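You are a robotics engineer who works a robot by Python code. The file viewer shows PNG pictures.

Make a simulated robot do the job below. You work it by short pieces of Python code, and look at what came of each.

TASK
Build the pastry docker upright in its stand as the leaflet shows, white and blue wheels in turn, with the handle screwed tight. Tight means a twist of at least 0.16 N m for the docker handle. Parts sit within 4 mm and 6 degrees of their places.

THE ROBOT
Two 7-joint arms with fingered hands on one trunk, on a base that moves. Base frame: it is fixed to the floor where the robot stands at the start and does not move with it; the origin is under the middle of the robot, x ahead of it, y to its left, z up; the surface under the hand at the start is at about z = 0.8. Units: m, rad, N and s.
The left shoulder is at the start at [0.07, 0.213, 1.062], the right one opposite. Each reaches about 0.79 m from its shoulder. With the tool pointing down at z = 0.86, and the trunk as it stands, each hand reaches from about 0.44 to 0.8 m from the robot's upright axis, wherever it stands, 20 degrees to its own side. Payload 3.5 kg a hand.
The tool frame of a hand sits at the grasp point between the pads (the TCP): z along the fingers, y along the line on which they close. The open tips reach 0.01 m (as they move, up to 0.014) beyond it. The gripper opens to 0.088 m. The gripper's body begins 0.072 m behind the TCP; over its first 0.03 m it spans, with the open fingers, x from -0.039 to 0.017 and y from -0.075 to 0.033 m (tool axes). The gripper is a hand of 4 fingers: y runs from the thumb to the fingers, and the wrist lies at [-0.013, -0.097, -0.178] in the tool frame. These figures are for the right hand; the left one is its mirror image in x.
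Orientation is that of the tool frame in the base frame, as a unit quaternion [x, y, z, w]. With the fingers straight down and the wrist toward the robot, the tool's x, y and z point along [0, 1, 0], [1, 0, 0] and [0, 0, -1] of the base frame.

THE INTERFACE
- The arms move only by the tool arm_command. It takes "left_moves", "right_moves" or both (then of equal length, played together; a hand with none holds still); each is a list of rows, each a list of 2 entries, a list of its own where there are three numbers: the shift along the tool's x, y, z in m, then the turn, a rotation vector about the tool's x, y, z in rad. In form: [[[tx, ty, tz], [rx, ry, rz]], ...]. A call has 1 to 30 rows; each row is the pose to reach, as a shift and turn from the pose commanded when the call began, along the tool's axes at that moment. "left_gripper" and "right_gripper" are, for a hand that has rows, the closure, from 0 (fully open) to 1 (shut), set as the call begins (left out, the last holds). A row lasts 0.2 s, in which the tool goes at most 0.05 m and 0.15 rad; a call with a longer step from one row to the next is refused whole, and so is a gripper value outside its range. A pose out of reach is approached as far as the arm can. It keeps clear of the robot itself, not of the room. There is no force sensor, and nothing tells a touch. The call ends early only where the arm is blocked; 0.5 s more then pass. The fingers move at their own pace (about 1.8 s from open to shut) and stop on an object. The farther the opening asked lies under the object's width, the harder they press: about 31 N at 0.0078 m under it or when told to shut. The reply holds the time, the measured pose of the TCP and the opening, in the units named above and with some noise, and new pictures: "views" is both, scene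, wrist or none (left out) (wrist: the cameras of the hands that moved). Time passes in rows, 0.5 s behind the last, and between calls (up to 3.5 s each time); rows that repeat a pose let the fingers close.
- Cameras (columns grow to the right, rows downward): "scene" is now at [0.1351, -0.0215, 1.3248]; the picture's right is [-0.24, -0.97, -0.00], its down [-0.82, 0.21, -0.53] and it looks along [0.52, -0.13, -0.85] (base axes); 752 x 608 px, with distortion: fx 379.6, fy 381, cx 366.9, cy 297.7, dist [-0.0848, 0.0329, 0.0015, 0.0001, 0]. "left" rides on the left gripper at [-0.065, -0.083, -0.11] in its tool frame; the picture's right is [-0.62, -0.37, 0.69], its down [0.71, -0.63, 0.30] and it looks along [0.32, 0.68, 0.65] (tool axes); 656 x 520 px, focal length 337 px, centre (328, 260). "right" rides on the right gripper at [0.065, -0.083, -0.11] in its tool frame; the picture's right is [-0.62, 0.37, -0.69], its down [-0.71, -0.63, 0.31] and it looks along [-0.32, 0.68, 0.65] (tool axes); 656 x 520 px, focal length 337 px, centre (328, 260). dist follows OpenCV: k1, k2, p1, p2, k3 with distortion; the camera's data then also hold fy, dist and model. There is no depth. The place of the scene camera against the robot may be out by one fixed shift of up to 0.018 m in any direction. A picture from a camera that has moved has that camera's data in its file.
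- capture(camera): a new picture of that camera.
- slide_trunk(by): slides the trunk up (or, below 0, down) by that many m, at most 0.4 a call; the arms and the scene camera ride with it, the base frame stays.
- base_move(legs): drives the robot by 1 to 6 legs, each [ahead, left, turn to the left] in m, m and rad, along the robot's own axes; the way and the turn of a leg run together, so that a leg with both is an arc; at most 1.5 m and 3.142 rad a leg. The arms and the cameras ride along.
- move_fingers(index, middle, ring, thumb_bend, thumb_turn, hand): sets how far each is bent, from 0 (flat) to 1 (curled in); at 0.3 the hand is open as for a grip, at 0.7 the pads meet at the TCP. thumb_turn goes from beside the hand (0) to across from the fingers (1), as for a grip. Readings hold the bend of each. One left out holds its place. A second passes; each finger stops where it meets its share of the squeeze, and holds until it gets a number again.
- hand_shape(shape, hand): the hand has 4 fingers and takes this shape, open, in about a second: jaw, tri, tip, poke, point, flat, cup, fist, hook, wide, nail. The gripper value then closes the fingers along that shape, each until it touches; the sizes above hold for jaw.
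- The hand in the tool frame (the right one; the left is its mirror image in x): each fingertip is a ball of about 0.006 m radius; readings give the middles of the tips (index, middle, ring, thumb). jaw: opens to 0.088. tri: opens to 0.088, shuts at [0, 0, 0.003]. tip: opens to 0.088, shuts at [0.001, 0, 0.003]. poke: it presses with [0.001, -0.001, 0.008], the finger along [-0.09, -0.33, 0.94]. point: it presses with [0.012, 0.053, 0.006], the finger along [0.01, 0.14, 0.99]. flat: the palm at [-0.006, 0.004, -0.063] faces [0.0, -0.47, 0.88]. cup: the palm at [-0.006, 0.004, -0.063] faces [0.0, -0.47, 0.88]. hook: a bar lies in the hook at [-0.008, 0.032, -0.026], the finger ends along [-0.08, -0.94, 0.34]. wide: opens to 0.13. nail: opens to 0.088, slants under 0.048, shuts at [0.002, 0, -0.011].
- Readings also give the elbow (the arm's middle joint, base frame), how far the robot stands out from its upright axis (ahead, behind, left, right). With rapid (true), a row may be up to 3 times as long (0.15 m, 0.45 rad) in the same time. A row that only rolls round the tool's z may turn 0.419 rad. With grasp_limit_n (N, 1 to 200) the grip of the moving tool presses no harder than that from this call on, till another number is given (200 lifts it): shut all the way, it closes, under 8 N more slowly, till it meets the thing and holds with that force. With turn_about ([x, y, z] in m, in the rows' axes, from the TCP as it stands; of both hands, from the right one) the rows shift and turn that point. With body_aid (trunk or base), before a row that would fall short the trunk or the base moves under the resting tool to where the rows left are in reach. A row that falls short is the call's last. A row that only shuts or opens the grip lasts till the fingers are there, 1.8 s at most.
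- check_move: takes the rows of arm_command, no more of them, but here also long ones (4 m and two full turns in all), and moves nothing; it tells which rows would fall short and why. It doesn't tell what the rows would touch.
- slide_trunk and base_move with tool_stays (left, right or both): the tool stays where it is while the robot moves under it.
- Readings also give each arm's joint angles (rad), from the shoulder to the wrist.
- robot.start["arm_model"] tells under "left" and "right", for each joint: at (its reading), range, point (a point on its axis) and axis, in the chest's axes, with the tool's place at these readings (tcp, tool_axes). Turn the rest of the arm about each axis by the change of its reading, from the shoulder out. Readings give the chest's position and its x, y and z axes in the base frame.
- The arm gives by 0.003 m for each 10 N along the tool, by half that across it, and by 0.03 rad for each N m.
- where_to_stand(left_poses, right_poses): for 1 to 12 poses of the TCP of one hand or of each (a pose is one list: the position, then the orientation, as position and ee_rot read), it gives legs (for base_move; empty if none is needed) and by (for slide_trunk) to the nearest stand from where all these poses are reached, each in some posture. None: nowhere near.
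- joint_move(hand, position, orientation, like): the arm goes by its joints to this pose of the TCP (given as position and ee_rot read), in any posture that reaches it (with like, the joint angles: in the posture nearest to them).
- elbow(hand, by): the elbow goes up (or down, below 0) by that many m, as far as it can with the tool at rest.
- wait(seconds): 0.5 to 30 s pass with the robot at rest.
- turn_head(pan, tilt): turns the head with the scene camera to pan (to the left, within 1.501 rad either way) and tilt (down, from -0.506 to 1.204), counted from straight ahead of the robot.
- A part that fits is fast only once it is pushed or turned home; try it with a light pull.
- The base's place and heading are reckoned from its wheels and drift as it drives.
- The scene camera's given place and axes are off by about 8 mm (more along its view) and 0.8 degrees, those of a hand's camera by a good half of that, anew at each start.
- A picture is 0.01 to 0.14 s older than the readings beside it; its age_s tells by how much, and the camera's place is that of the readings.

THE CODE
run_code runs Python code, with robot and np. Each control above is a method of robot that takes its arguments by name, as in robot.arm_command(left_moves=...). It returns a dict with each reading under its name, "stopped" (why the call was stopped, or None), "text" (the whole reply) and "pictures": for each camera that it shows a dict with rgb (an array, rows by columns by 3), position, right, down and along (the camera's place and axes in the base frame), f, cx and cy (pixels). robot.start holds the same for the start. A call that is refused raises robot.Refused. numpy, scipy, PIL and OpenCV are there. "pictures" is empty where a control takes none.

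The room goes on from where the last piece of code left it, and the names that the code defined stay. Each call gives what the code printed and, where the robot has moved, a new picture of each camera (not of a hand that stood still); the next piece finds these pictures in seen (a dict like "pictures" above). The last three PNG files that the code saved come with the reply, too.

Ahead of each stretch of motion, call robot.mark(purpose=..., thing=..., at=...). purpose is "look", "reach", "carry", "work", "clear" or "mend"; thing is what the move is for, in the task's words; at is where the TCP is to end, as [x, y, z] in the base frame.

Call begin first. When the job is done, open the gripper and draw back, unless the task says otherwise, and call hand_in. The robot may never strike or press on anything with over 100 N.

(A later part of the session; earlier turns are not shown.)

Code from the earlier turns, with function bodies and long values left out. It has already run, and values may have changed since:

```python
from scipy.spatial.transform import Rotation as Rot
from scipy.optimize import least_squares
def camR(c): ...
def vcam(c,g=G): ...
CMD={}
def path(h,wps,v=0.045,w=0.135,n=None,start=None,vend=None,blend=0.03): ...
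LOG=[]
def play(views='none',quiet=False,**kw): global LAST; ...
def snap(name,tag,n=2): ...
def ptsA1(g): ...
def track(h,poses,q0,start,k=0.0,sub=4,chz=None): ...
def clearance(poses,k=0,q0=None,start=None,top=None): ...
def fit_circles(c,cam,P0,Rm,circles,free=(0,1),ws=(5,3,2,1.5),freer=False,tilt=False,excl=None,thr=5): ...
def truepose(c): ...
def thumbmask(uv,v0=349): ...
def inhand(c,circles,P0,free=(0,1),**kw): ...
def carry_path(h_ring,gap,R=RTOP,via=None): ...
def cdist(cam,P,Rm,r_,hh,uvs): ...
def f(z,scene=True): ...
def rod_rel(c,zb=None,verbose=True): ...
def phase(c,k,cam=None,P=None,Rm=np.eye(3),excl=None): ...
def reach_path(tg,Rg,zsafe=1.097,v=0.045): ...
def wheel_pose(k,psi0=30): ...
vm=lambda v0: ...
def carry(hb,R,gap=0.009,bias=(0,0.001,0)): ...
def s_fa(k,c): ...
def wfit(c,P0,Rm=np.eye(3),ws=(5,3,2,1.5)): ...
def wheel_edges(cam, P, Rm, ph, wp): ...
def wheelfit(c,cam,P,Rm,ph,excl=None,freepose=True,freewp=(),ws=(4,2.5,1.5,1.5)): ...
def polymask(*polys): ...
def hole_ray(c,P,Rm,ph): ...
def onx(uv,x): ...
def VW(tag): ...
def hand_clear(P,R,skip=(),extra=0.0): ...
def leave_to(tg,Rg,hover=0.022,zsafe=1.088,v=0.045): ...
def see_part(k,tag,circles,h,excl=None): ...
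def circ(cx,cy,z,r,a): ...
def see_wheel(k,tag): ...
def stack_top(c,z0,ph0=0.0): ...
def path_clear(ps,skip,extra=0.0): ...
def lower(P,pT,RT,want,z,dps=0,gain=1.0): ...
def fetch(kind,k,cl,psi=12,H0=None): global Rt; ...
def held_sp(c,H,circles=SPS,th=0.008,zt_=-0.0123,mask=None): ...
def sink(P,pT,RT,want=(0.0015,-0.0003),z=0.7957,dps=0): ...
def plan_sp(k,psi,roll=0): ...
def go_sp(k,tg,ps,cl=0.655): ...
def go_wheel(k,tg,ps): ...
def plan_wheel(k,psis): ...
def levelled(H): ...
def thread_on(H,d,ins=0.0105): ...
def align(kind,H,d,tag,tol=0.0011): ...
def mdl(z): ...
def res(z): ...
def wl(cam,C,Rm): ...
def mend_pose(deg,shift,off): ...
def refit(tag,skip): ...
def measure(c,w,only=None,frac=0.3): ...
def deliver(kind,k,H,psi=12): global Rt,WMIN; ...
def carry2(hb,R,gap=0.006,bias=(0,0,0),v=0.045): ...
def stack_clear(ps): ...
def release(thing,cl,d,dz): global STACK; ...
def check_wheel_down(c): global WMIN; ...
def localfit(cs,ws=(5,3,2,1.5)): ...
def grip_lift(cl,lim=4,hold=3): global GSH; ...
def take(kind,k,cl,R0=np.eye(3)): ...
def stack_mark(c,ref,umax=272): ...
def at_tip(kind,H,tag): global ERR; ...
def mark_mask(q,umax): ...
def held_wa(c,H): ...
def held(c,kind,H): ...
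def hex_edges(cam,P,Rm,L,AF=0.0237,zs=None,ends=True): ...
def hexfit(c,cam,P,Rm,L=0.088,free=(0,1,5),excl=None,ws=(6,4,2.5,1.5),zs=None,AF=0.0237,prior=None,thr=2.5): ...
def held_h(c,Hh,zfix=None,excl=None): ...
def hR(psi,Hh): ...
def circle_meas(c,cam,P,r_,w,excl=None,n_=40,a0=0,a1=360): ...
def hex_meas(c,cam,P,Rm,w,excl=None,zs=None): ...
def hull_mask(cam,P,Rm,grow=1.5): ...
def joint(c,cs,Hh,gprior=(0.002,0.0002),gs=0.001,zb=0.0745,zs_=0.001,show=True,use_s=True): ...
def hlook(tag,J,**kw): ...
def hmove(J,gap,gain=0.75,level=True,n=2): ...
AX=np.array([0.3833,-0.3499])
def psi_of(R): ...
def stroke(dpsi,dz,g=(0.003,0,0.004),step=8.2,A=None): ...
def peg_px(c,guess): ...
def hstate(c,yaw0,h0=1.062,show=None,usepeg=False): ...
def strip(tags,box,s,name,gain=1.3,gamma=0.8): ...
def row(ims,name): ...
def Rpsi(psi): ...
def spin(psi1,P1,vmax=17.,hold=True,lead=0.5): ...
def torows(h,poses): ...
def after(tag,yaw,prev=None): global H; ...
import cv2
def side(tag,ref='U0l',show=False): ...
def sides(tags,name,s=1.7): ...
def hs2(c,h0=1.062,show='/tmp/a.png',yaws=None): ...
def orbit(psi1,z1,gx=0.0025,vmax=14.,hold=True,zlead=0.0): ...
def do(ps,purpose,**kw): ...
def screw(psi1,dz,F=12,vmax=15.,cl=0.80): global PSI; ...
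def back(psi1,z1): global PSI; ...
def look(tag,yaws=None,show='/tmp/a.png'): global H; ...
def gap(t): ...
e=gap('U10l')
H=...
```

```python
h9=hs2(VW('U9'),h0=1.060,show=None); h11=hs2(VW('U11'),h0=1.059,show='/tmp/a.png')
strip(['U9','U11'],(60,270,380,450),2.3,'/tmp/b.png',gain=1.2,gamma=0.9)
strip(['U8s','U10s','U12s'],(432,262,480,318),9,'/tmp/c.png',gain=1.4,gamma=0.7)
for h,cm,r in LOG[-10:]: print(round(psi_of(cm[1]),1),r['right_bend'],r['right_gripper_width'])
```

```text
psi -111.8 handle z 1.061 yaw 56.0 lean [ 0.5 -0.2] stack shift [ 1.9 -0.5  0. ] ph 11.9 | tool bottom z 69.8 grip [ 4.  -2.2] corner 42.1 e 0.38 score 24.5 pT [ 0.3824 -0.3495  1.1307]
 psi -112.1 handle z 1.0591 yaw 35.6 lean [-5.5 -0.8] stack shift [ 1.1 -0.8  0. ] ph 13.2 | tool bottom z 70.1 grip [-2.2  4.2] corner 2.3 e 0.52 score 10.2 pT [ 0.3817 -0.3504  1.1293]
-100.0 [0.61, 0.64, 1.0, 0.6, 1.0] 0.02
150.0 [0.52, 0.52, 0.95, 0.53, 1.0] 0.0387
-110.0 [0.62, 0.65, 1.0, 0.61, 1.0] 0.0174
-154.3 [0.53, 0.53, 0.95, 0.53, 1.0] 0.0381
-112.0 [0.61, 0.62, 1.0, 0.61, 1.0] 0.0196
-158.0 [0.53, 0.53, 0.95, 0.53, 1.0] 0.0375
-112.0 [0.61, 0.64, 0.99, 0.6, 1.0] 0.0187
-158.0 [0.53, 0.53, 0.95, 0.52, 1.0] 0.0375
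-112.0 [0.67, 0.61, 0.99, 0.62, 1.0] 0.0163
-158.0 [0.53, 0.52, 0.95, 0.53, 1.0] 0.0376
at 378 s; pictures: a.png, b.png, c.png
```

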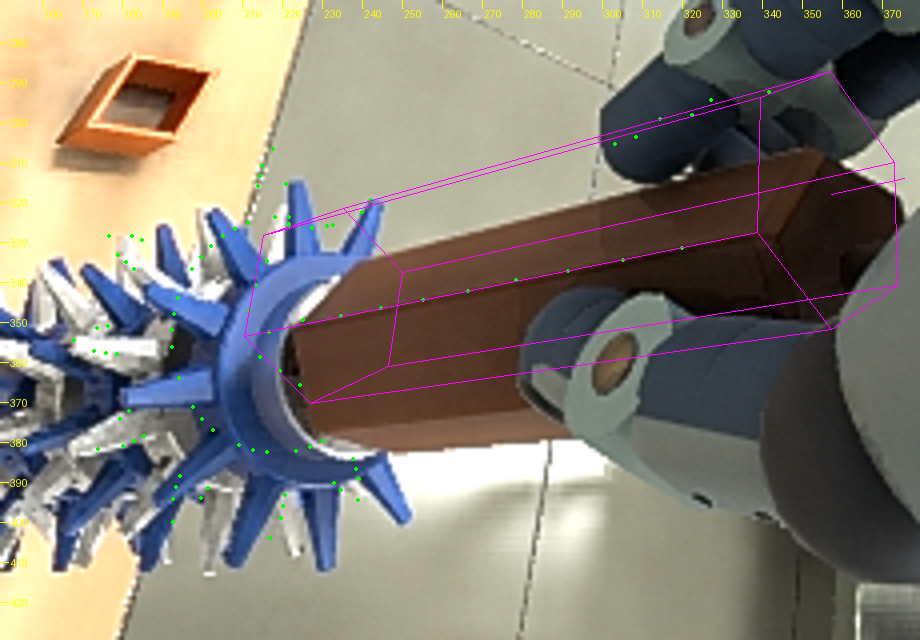

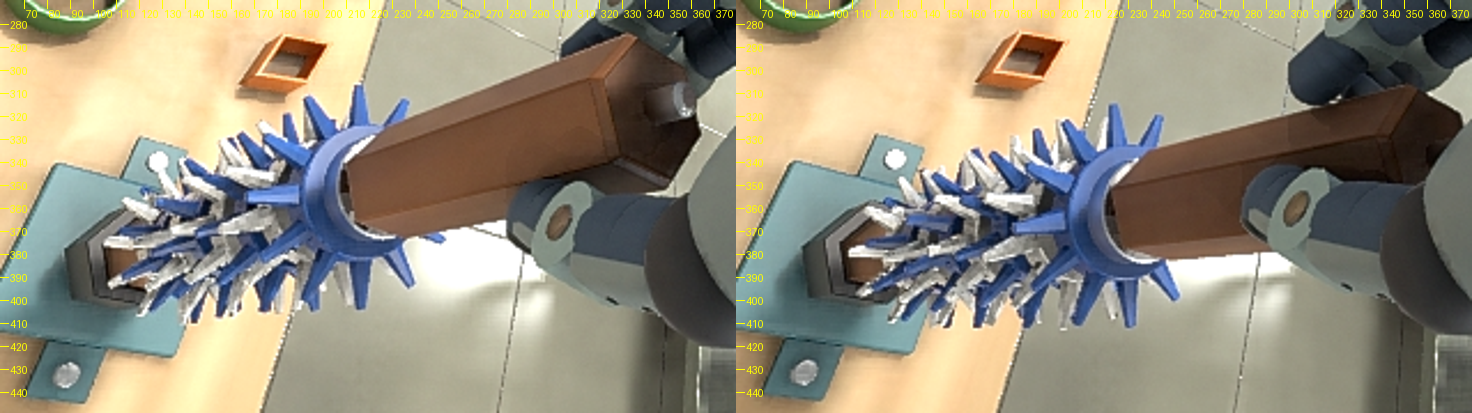

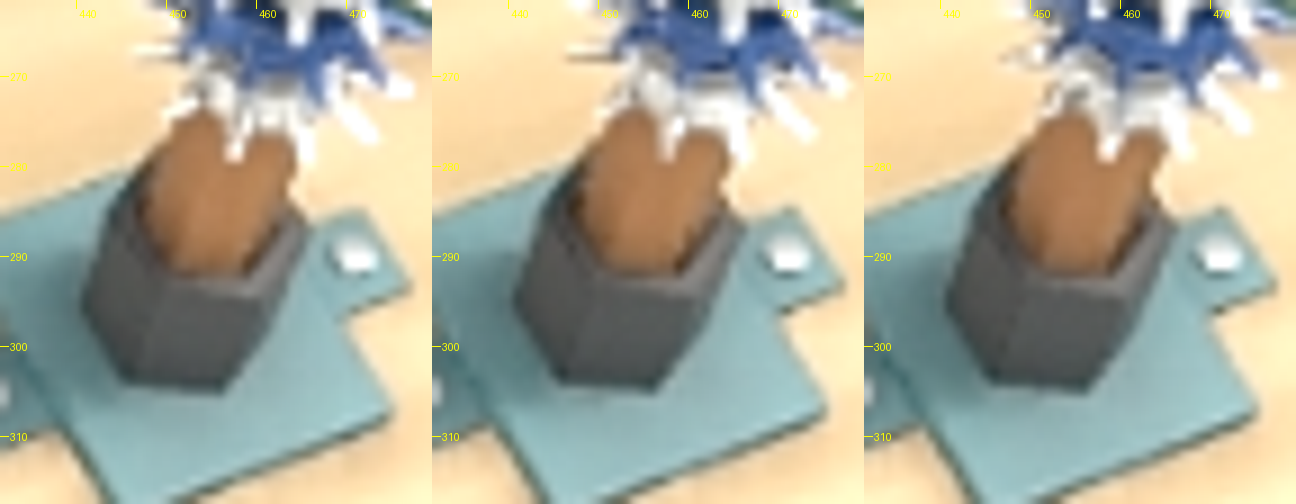

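```python
AX0=AX.copy(); AX=AX0+[0.0007,0.0005]
ps=orbit(152,1.1283,gx=0.0005,vmax=16.,hold=False); r=do(ps,'reach'); PSI=152.
H=hs2(snap('right','V0',3),h0=1.0595,yaws=[0,55])
rs=[robot.capture(camera='right') for i in range(6)]
print(rs[0].keys())
for r_ in rs: print(r_.get('time_s'),r_.get('right_ee_rot'),r_.get('right_joint angles'),np.round(r_['pictures']['right']['right'],4))
```

```text
right t 379.8 at [ 0.3819 -0.3489  1.1279] err mm [-2.3  0.1 -0.4] rot mrad [-1.  6.  0.] w 0.0376 q [2.44, 0.288, 0.049, 1.213, -0.298, -1.864, -2.548] elb [0.1892, -0.3395, 1.3734] chest z 1.176
 psi 152.0 handle z 1.0574 yaw 57.8 lean [-0.7  1.7] stack shift [ 1.2 -0.2  0. ] ph 7.9 | tool bottom z 71.9 grip [-0.8  1. ] corner 4.2 e 0.29 score 19.4 pT [ 0.3839 -0.3496  1.1293]
dict_keys(['stopped', 'text', 'taken', 'pictures'])
None None None [-0.0303  0.7205  0.6928]
None None None [-0.0303  0.7205  0.6928]
None None None [-0.0303  0.7205  0.6928]
None None None [-0.0303  0.7205  0.6928]
None None None [-0.0303  0.7205  0.6928]
None None None [-0.0303  0.7205  0.6928]
at 380 s; pictures: scene, right, a.png
```

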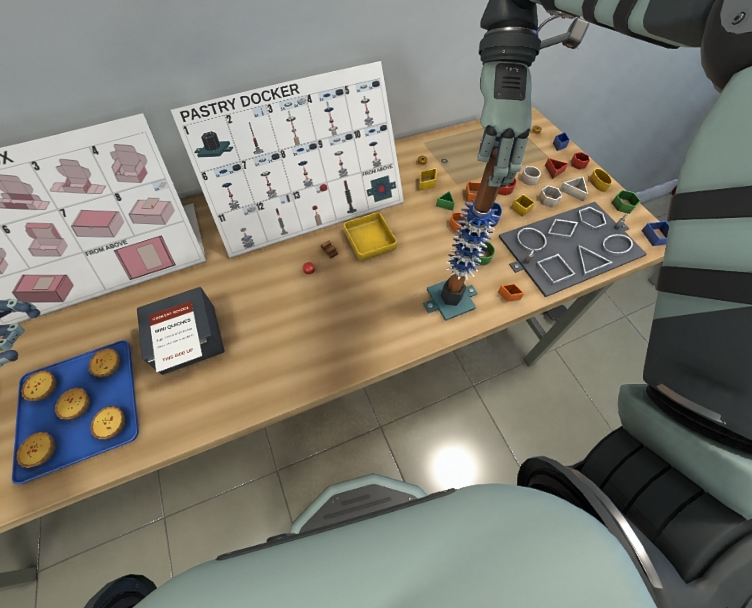

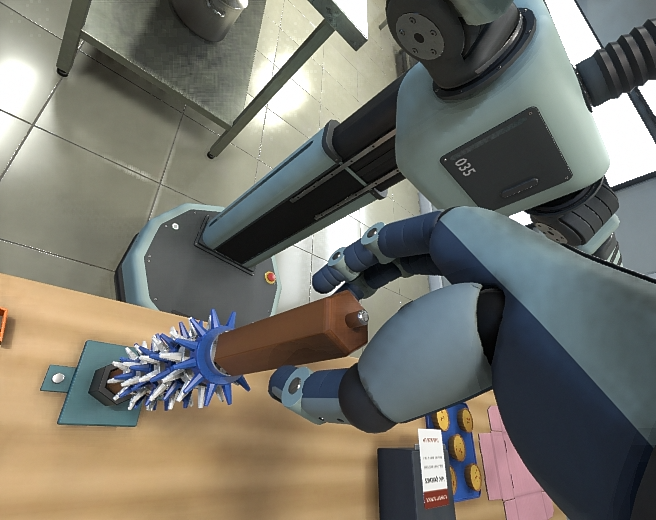

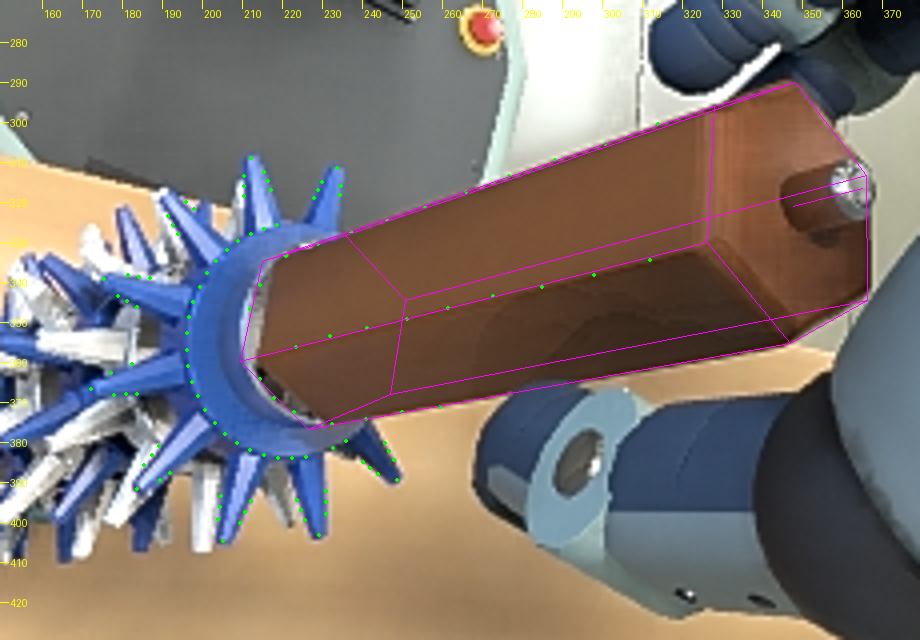

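```python
ps=orbit(128,1.1280,gx=0.0005,vmax=5.5); print(len(ps))
r=do(ps,'work',right_gripper=0.82,grasp_limit_n=24); PSI=128.
print(r['right_bend'],r['right_fingertips'])
H=hs2(snap('right','V1',4),h0=1.0595); cs=snap('scene','V1s',3); cl=snap('left','V1l',5)
print('yaw err mrad',1000*np.radians(psi_of(H['RT'])-128))
sides(['U12l','V1l'],'/tmp/b.png')
```

```text
8
right t 382.5 at [ 0.3844 -0.3496  1.1287] err mm [ 0.  -0.5  0.7] rot mrad [-1.  4.  3.] w 0.0198 q [2.489, 0.424, 0.143, 1.278, -0.084, -1.726, -2.33] elb [0.1681, -0.373, 1.3745] chest z 1.176
[0.61, 0.63, 1.0, 0.61, 1.0] [[0.0081, 0.0168, 0.0032], [-0.0078, 0.0137, 0.0025], [-0.0211, -0.004, -0.0545], [0.001, -0.015, 0.0023]]
 psi 128.3 handle z 1.0599 yaw 48.6 lean [-0.1 -1.9] stack shift [ 0.2 -0.8  0. ] ph 12.1 | tool bottom z 68.5 grip [ 3.5 -0.4] corner 49.8 e 0.25 score 29.1 pT [ 0.3853 -0.3501  1.1284]
yaw err mrad 6.015832234592788
U12l [ 0.02 -0.01] edge z by column [5.6 5.8 5.5 4.7 4.6 5.5 6.4]
V1l [0.15 0.13] edge z by column [6.  6.  5.5 4.8 4.4 5.1 6.2]
at 383 s; pictures: scene, right, a.png, b.png
```

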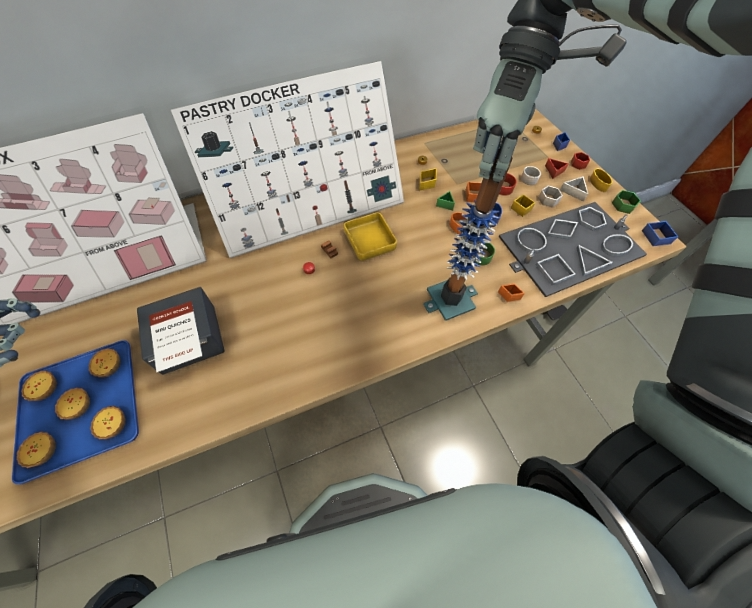

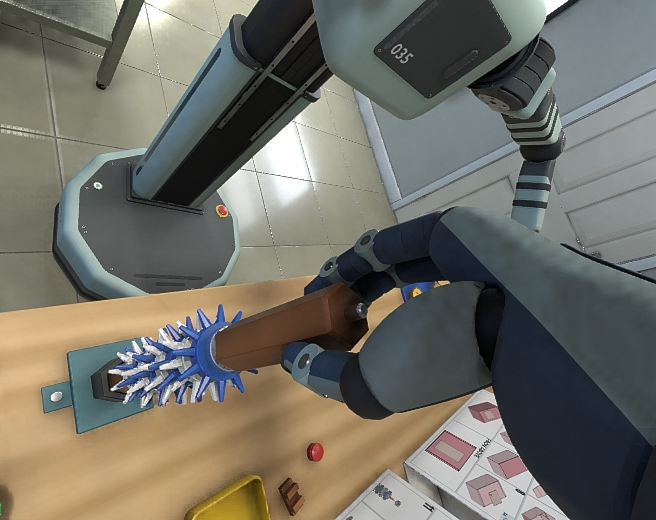

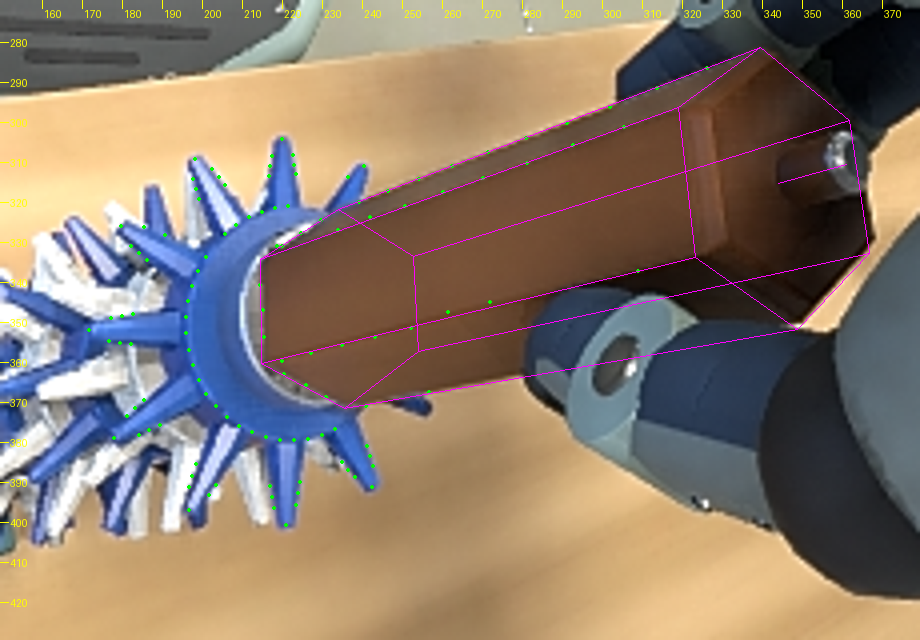

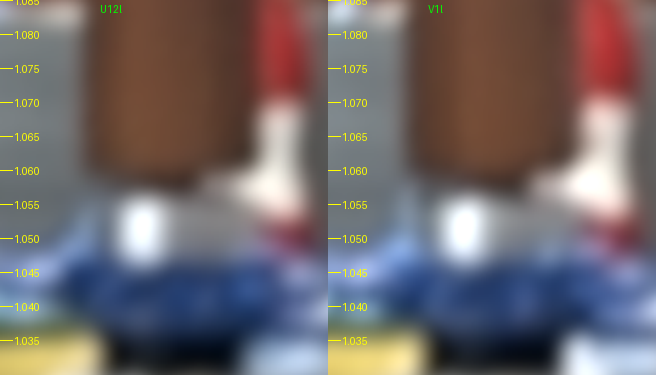

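```python
AX=AX0+[0.0003,0.0005]
ps=orbit(116,1.1279,gx=0.0015,vmax=5.0,hold=False); print(len(ps))
r=do(ps,'work'); PSI=116.
print(r['right_bend'],r['right_fingertips'])
H=hs2(snap('right','V2',4),h0=1.0595); cs=snap('scene','V2s',3)
print('yaw err mrad',1000*np.radians(psi_of(H['RT'])-116))
for t,ps_ in (('U2',140),('U4',150),('V0',152),('V1',128),('V2',116),('Th5',120),('Th4',120),('Th3',120)):
    try: print(t,round(1000*np.radians(psi_of(truepose(VW(t))[1])-ps_),1))
    except Exception as e: print(t,e)
```

```text
5
right t 384.2 at [ 0.3848 -0.3497  1.1285] err mm [-0.1 -1.   0.6] rot mrad [0. 0. 6.] w 0.0186 q [2.531, 0.496, 0.182, 1.333, 0.01, -1.621, -2.211] elb [0.1521, -0.3874, 1.3746] chest z 1.1759
[0.62, 0.64, 1.0, 0.61, 1.0] [[0.0087, 0.0148, 0.0029], [-0.0082, 0.0139, 0.0018], [-0.0211, -0.004, -0.0545], [-0.0021, -0.0143, 0.0022]]
 psi 116.3 handle z 1.0606 yaw 47.9 lean [-0.4 -1.2] stack shift [ 0.9 -0.4  0. ] ph 12.5 | tool bottom z 68.0 grip [ 3.  -0.2] corner 38.4 e 0.29 score 25.8 pT [ 0.3856 -0.3503  1.1285]
yaw err mrad 4.872163025735463
U2 2.2
U4 0.5
V0 -0.7
V1 6.0
V2 4.9
Th5 1.3
Th4 0.6
Th3 1.5
at 384 s; pictures: scene, right, a.png
```

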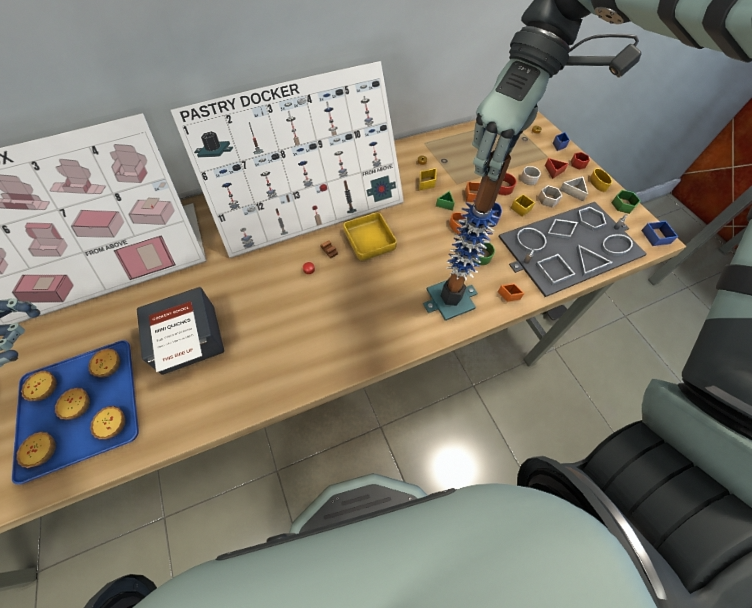

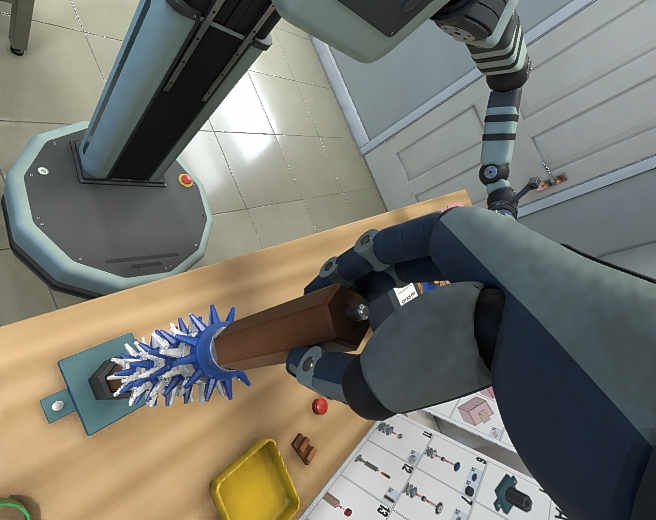

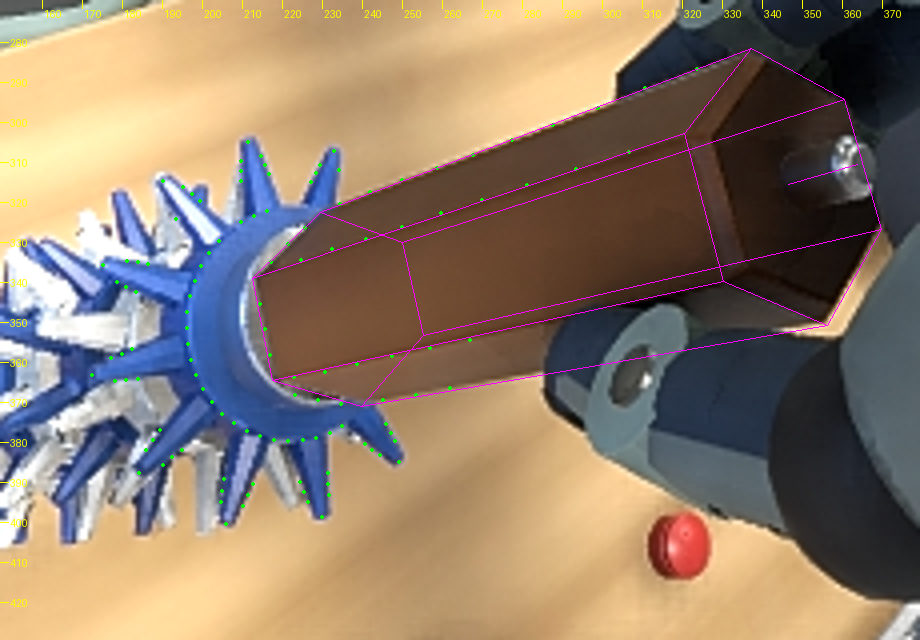

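```python
robot.mark(purpose='work',thing='docker handle',at=[float(x) for x in CMD['right'][0]])
r=play(right=[CMD['right']],right_gripper=0.57)
print(r['right_bend'],r['right_fingertips'])
H=hs2(snap('right','V3',4),h0=1.0595,yaws=[45,55]); cs=snap('scene','V3s',3)
print('yaw err mrad',1000*np.radians(psi_of(H['RT'])-116))
def relrot(ta,tb):
    """rotation of the hand between two pictures, from tracked background points (floor and table planes known)"""
    a,b=VW(ta),VW(tb); ga=np.clip(a['rgb'].mean(2),0,255).astype(np.uint8); gb=np.clip(b['rgb'].mean(2),0,255).astype(np.uint8)
    m=np.zeros(ga.shape,np.uint8); m[:290,:300]=1; m[:190,:]=1; m[430:,:480]=1; m[330:440,:85]=1; m[:140,420:]=0; m[:200,470:560]=0
    p=cv2.goodFeaturesToTrack(ga,400,0.01,6,mask=m); p2,st,_=cv2.calcOpticalFlowPyrLK(ga,gb,p,None,winSize=(15,15),maxLevel=2)
    p,p2=p[st[:,0]==1,0],p2[st[:,0]==1,0]; q=vcam(a); Rc=camR(q)
    d=np.c_[(p-[q['cx'],q['cy']])/q['f'],np.ones(len(p))]@Rc.T
    edge=np.polyval(np.polyfit([0,470],[327,192],1),p[:,0]); zz=np.where(p[:,1]>edge+8,0.81,0.0)
    s=np.clip((zz-q['position'][2])/np.minimum(d[:,2],-0.3),0.2,3); X=q['position']+d*s[:,None]
    def res(z):
        R=Rot.from_rotvec(z[:3]).as_matrix()@Rc; Y=(X-q['position']-z[3:])@R
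        return (Y[:,:2]/Y[:,2:]*q['f']+[q['cx'],q['cy']]-p2).ravel()
    o=least_squares(res,np.zeros(6),loss='cauchy',f_scale=0.15,x_scale=1e-3)
    print(ta,'->',tb,'n',len(p),'rot mrad',np.round(1000*o.x[:3],2),'shift mm',np.round(1000*o.x[3:],2),'e',round(np.median(np.abs(o.fun)),3)); return o.x
print(np.round(camR(vcam(VW('V2'))),3),vcam(VW('V2'))['along'])
relrot('V2','V3')
```

```text
right t 386.2 at [ 0.3846 -0.3498  1.1283] err mm [-0.3 -1.1  0.4] rot mrad [0. 0. 4.] w 0.0377 q [2.532, 0.497, 0.18, 1.335, 0.01, -1.62, -2.21] elb [0.1521, -0.3874, 1.3746] chest z 1.176
[0.53, 0.52, 0.95, 0.54, 1.0] [[0.0073, 0.0254, 0.003], [-0.0075, 0.0248, 0.0046], [-0.021, -0.0055, -0.0464], [-0.0003, -0.0253, 0.0034]]
 psi 116.1 handle z 1.0592 yaw 47.7 lean [-0.   0.3] stack shift [ 0.8 -0.4  0. ] ph 12.5 | tool bottom z 68.9 grip [2.4 0.1] corner 38.4 e 0.29 score 22.0 pT [ 0.3854 -0.3502  1.128 ]
yaw err mrad 1.7857055803794815
[[ 0.393  0.919 -0.015]
 [ 0.603 -0.245  0.759]
 [ 0.694 -0.307 -0.651]] [-0.0151  0.7589 -0.651 ]
V2 -> V3 n 334 rot mrad [-0.49 -0.13 -1.91] shift mm [-0.33  0.05 -0.2 ] e 0.087
at 386 s; pictures: scene, right, a.png
```

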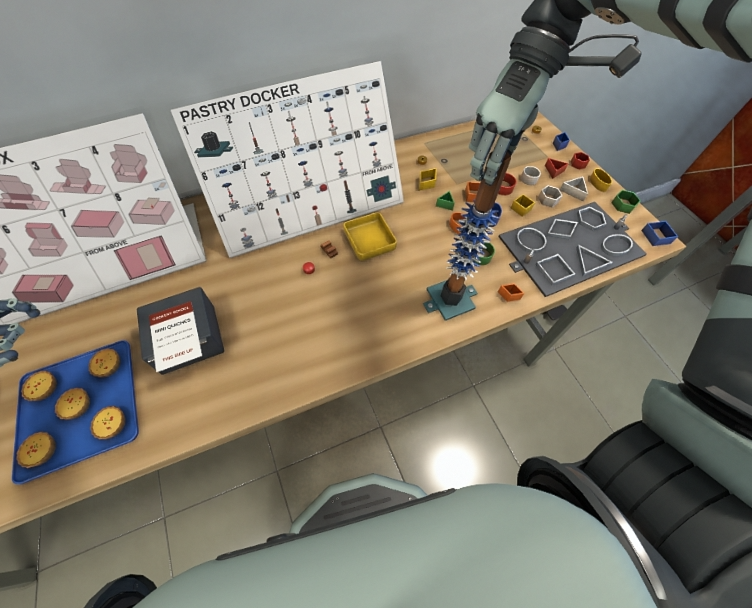

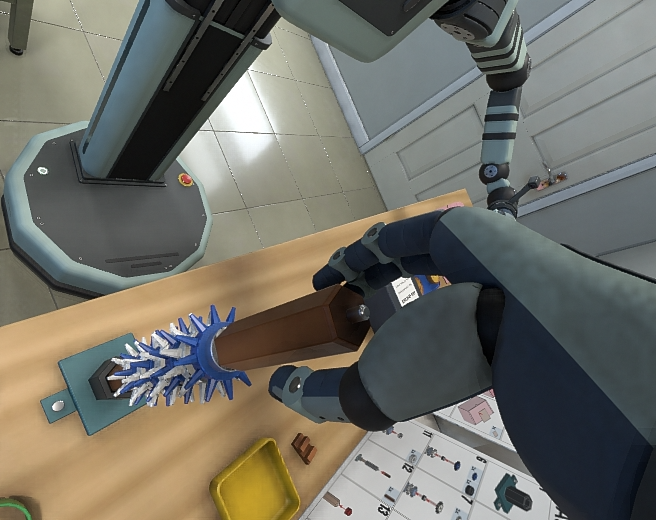

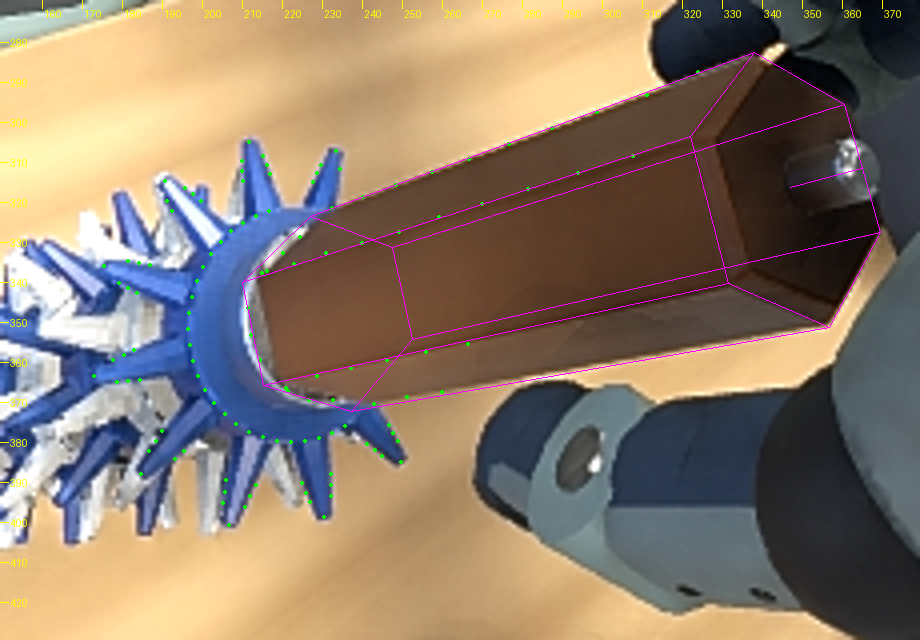

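```python
AX=AX0+[0.0003,0.0003]
p0,R0_=CMD['right']; R1=Rpsi(128); P1=np.array([*AX,1.1275])-R1@np.array([-0.004,0,0])
ps=path('right',[(P1,R1)],n=3)
r=do(ps,'reach',grasp_limit_n=30); PSI=128.
H=hs2(snap('right','V4',4),h0=1.0592,yaws=[45,55])
print('yaw err mrad',1000*np.radians(psi_of(H['RT'])-128))
```

```text
right t 387.1 at [ 0.3804 -0.352   1.1273] err mm [-0.   0.1 -0.2] rot mrad [-3.  3.  1.] w 0.0377 q [2.505, 0.433, 0.126, 1.297, -0.105, -1.717, -2.316] elb [0.1605, -0.3748, 1.3774] chest z 1.176
 psi 127.9 handle z 1.0574 yaw 48.3 lean [-0.3  0.7] stack shift [ 0.6 -0.6  0. ] ph 12.3 | tool bottom z 71.3 grip [-4.5  1.3] corner 49.6 e 0.36 score 24.6 pT [ 0.3803 -0.354   1.1287]
yaw err mrad -1.5925916670735418
at 387 s; pictures: scene, right, a.png
```

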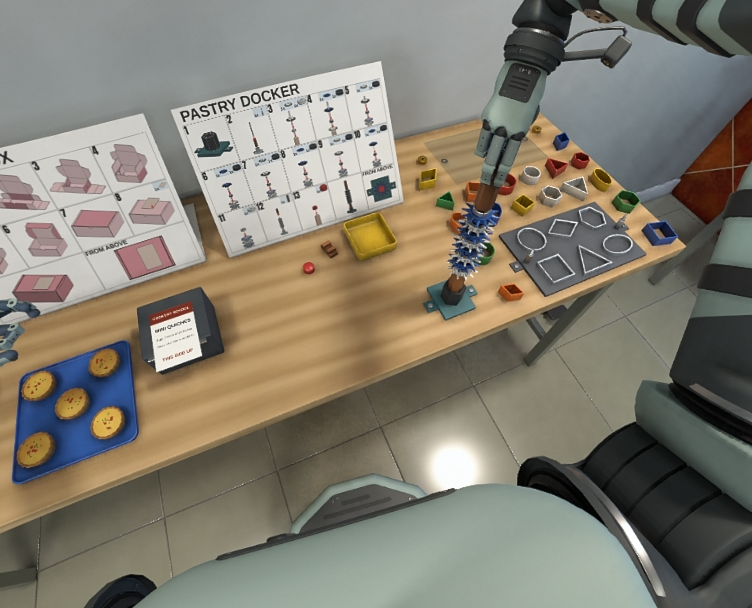

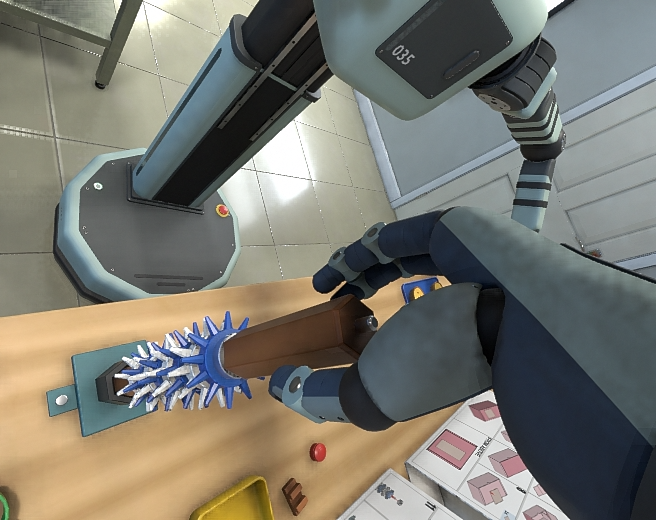

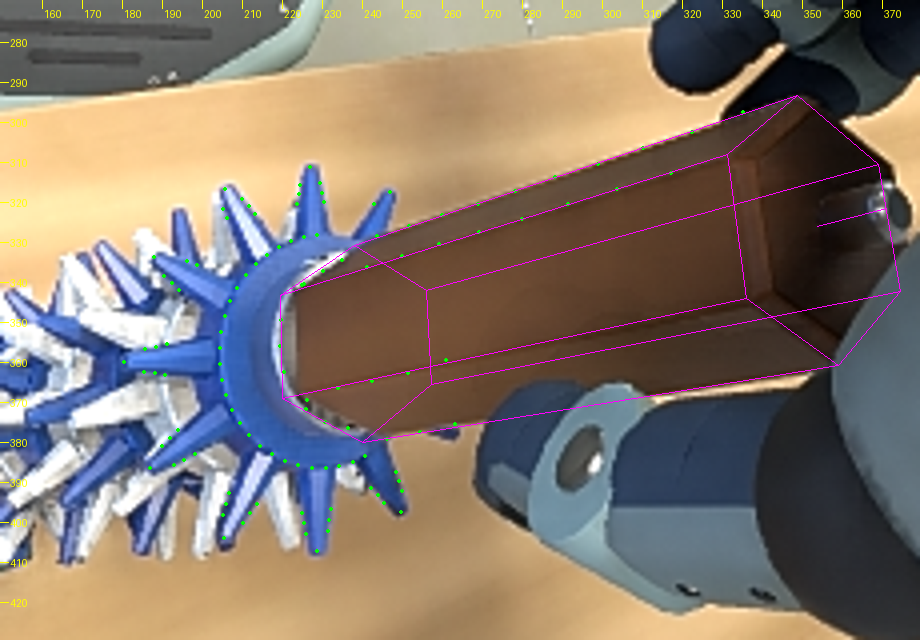

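```python
robot.mark(purpose='work',thing='docker handle',at=[float(x) for x in CMD['right'][0]])
r=robot.move_fingers(middle=0.70,thumb_bend=0.70,hand='right'); LAST=r
print(r['stopped'],r['right_bend'],r['right_fingertips'],r['right_position'])
H=hs2(snap('right','V5',4),h0=1.0592); cs=snap('scene','V5s',3)
print('yaw err mrad',1000*np.radians(psi_of(H['RT'])-128)); relrot('V4','V5')
```

```text
None [0.51, 0.57, 0.95, 0.74, 1.0] [[0.0069, 0.0267, 0.0032], [-0.0105, 0.0166, 0.0071], [-0.021, -0.0055, -0.0464], [0.0006, -0.0054, 0.0029]] [0.3811, -0.3538, 1.1266]
 psi 128.0 handle z 1.0612 yaw 39.5 lean [-1.4 -3.3] stack shift [-1.8 -3.7  0. ] ph 8.4 | tool bottom z 67.4 grip [6.6 1.3] corner 58.5 e 0.39 score 12.5 pT [ 0.3816 -0.3543  1.1286]
yaw err mrad 0.7959257965428876
V4 -> V5 n 330 rot mrad [0.49 0.55 2.02] shift mm [ 1.28 -0.59 -0.21] e 0.327
at 388 s; pictures: scene, right, a.png
```

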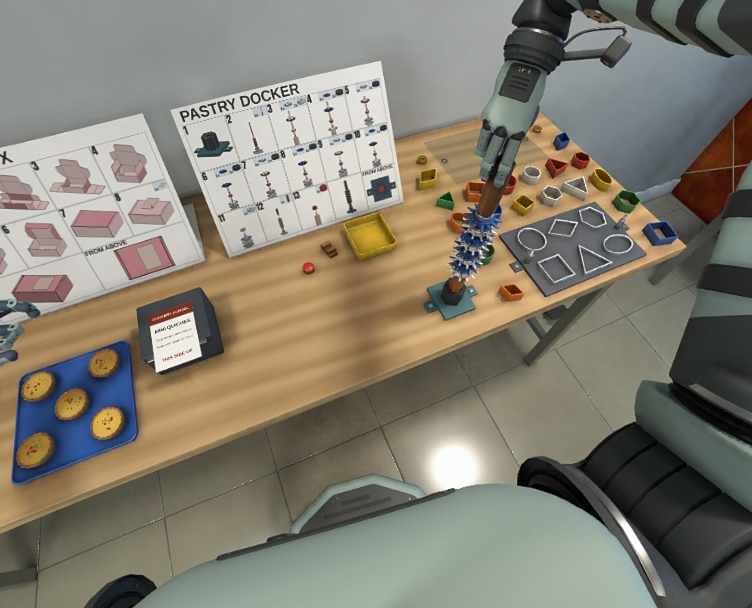

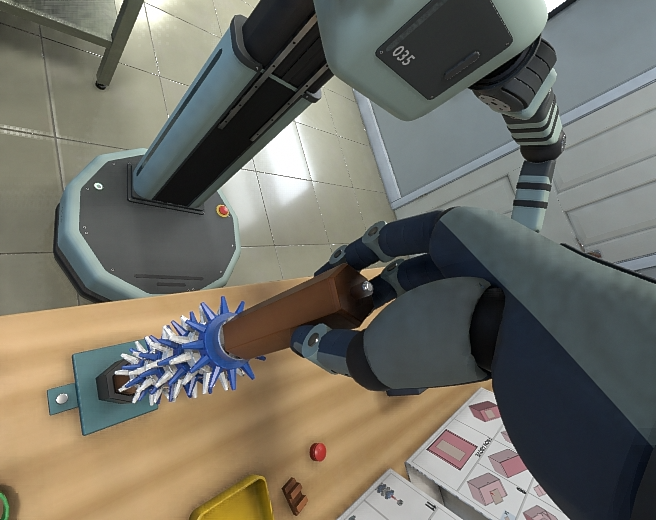

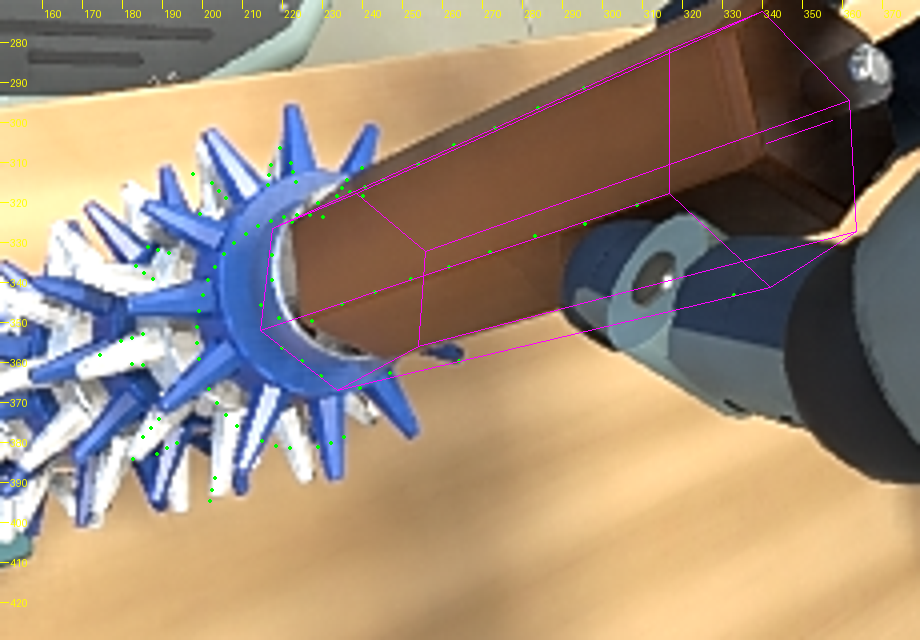

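```python
robot.mark(purpose='mend',thing='docker handle',at=[float(x) for x in CMD['right'][0]])
r=play(right=[CMD['right']],right_gripper=0.45)
print(r['right_bend'],r['right_fingertips'],r['right_shape'])
H=hs2(snap('right','V6',4),h0=1.0592); cs=snap('scene','V6s',3); cl=snap('left','V6l',5)
relrot('V4','V6')
strip(['V3s','V5s','V6s'],(425,130,525,325),4.5,'/tmp/b.png')
for h,cm,r_ in LOG:
    if h=='left': print(np.round(cm[0],4),np.round(cm[1][:,2],2),np.round(cm[1][:,0],2),r_['left_joint angles'],r_['left_gripper_width'],r_['left_shape'],r_['chest position'],r_['time_s'])
```

```text
right t 389.9 at [ 0.38   -0.3526  1.1272] err mm [-0.4 -0.5 -0.3] rot mrad [-3.  3.  1.] w 0.056 q [2.503, 0.433, 0.126, 1.297, -0.105, -1.719, -2.316] elb [0.1653, -0.3753, 1.3768] chest z 1.1758
[0.37, 0.48, 0.95, 0.46, 0.99] [[0.007, 0.0428, 0.0028], [-0.007, 0.0302, 0.0034], [-0.021, -0.0055, -0.0464], [0.0001, -0.0308, 0.0035]] tri
 psi 128.0 handle z 1.0587 yaw 51.5 lean [ 0.1 -1.2] stack shift [ 1.  -0.7  0. ] ph 7.2 | tool bottom z 69.5 grip [-4.3  0.1] corner 46.5 e 0.32 score 26.2 pT [ 0.3807 -0.3536  1.1282]
V4 -> V6 n 334 rot mrad [0.18 1.22 2.1 ] shift mm [ 0.15 -0.   -0.18] e 0.129
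[ 0.607 -0.009  0.865] [ 0.  0. -1.] [0. 1. 0.] [1.92, -0.072, 0.445, 1.278, 0.531, 0.038, 0.058] 0.0419 jaw [-0.038, -0.0099, 1.1714] 6.5
[ 0.6072 -0.012   0.814 ] [ 0.  0. -1.] [0. 1. 0.] [1.782, -0.101, 0.412, 1.169, 0.499, 0.072, 0.052] 0.0378 jaw [-0.0364, -0.0117, 1.1689] 12.7
[ 0.6072 -0.012   0.814 ] [ 0.  0. -1.] [0. 1. 0.] [1.784, -0.099, 0.412, 1.169, 0.499, 0.072, 0.052] 0.0114 jaw [-0.0363, -0.0116, 1.1688] 14.2
[ 0.6068 -0.0137  0.819 ] [ 0.  0. -1.] [0.21 0.98 0.  ] [1.82, -0.051, 0.361, 1.225, 0.309, 0.07, -0.133] 0.0001 fingers [-0.0363, -0.0116, 1.1689] 17.2
[ 0.588  -0.015   0.8165] [ 0.  0. -1.] [0.14 0.99 0.  ] [1.845, -0.065, 0.391, 1.312, 0.389, 0.133, -0.037] 0.0001 fingers [-0.0364, -0.0117, 1.1689] 18.3
[ 0.5795 -0.018   0.8168] [ 0.  0. -1.] [0.14 0.99 0.  ] [1.861, -0.072, 0.401, 1.351, 0.403, 0.154, -0.017] 0.0001 fingers [-0.0365, -0.0116, 1.1689] 20.5
[ 0.5795 -0.018   0.8168] [ 0.  0. -1.] [0.14 0.99 0.  ] [1.861, -0.072, 0.401, 1.351, 0.403, 0.154, -0.017] 0.0177 jaw [-0.0365, -0.0116, 1.1689] 21.3
[0.5842 0.0244 0.852 ] [-0.34 -0.04 -0.94] [-0.11  0.99  0.  ] [1.864, -0.031, 0.414, 1.068, 0.546, -0.447, 0.017] 0.0183 jaw [-0.0363, -0.0115, 1.1689] 23.1
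[0.5803 0.0246 0.816 ] [-0.34 -0.04 -0.94] [-0.11  0.99  0.  ] [1.782, -0.042, 0.4, 1.031, 0.522, -0.401, 0.024] 0.0337 tri [-0.0363, -0.0115, 1.1689] 27.4
[0.5803 0.0246 0.816 ] [-0.34 -0.04 -0.94] [-0.11  0.99  0.  ] [1.782, -0.04, 0.4, 1.031, 0.522, -0.401, 0.024] 0.0176 tri [-0.0364, -0.0115, 1.1689] 28.9
[0.5823 0.0226 0.841 ] [-0.34 -0.04 -0.94] [-0.11  0.99  0.  ] [1.843, -0.038, 0.408, 1.063, 0.538, -0.431, 0.024] 0.0175 tri [-0.0362, -0.0114, 1.1689] 30.3
[ 0.555 -0.02   0.95 ] [-0.34 -0.72 -0.6 ] [-0.04  0.65 -0.76] [1.906, 0.572, 0.7, 1.478, -0.033, -0.312, -0.028] 0.0171 tri [-0.0368, -0.0108, 1.1684] 32.8
[ 0.383 -0.35   0.95 ] [-0.37 -0.93 -0.  ] [ 0.  0. -1.] [1.227, -0.063, 1.073, 1.222, -0.581, 0.155, -0.173] 0.0165 tri [-0.0366, -0.0122, 1.1708] 36.1
[ 0.3868 -0.343   0.9235] [-0.4  -0.92  0.04] [-0.06 -0.02 -1.  ] [1.15, -0.07, 1.061, 1.114, -0.616, 0.047, -0.12] 0.0165 tri [-0.0366, -0.0123, 1.1708] 37.5
[ 0.3868 -0.3439  0.9125] [-0.39 -0.92  0.04] [-0.04 -0.03 -1.  ] [1.115, -0.098, 1.052, 1.038, -0.651, 0.01, -0.134] 0.0155 tri [-0.038, -0.0107, 1.1712] 38.9
[ 0.3868 -0.3412  0.922 ] [-0.39 -0.92  0.04] [-0.04 -0.03 -1.  ] [1.143, -0.072, 1.049, 1.103, -0.642, 0.042, -0.141] 0.0154 tri [-0.0367, -0.0118, 1.1712] 39.8
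[ 0.3846 -0.3416  0.9145] [-0.43 -0.9   0.04] [-0.03 -0.02 -1.  ] [1.129, -0.084, 1.04, 1.051, -0.644, -0.024, -0.12] 0.0154 tri [-0.0366, -0.012, 1.1712] 41.5
[ 0.3873 -0.3449  0.8925] [-0.43 -0.9   0.02] [-0.06  0.01 -1.  ] [1.086, -0.117, 1.037, 0.955, -0.623, -0.066, -0.089] 0.0154 tri [-0.0366, -0.012, 1.1712] 43.3
[ 0.3876 -0.3452  0.874 ] [-0.43 -0.9   0.02] [-0.06  0.01 -1.  ] [1.028, -0.154, 1.037, 0.846, -0.641, -0.126, -0.082] 0.0152 tri [-0.038, -0.012, 1.1704] 44.9
[ 0.3876 -0.3452  0.878 ] [-0.43 -0.9   0.02] [-0.06  0.01 -1.  ] [1.042, -0.143, 1.03, 0.874, -0.635, -0.106, -0.087] 0.0311 tri [-0.0378, -0.0116, 1.1693] 46.0
[0.43 0.28 1.05] [-0.26 -0.97 -0.  ] [ 0.  0. -1.] [1.983, 1.618, 0.658, 1.593, -0.45, -1.072, -0.058] 0.0487 tri [-0.0393, -0.0086, 1.17] 50.4
at 390 s; pictures: scene, right, a.png, b.png
```

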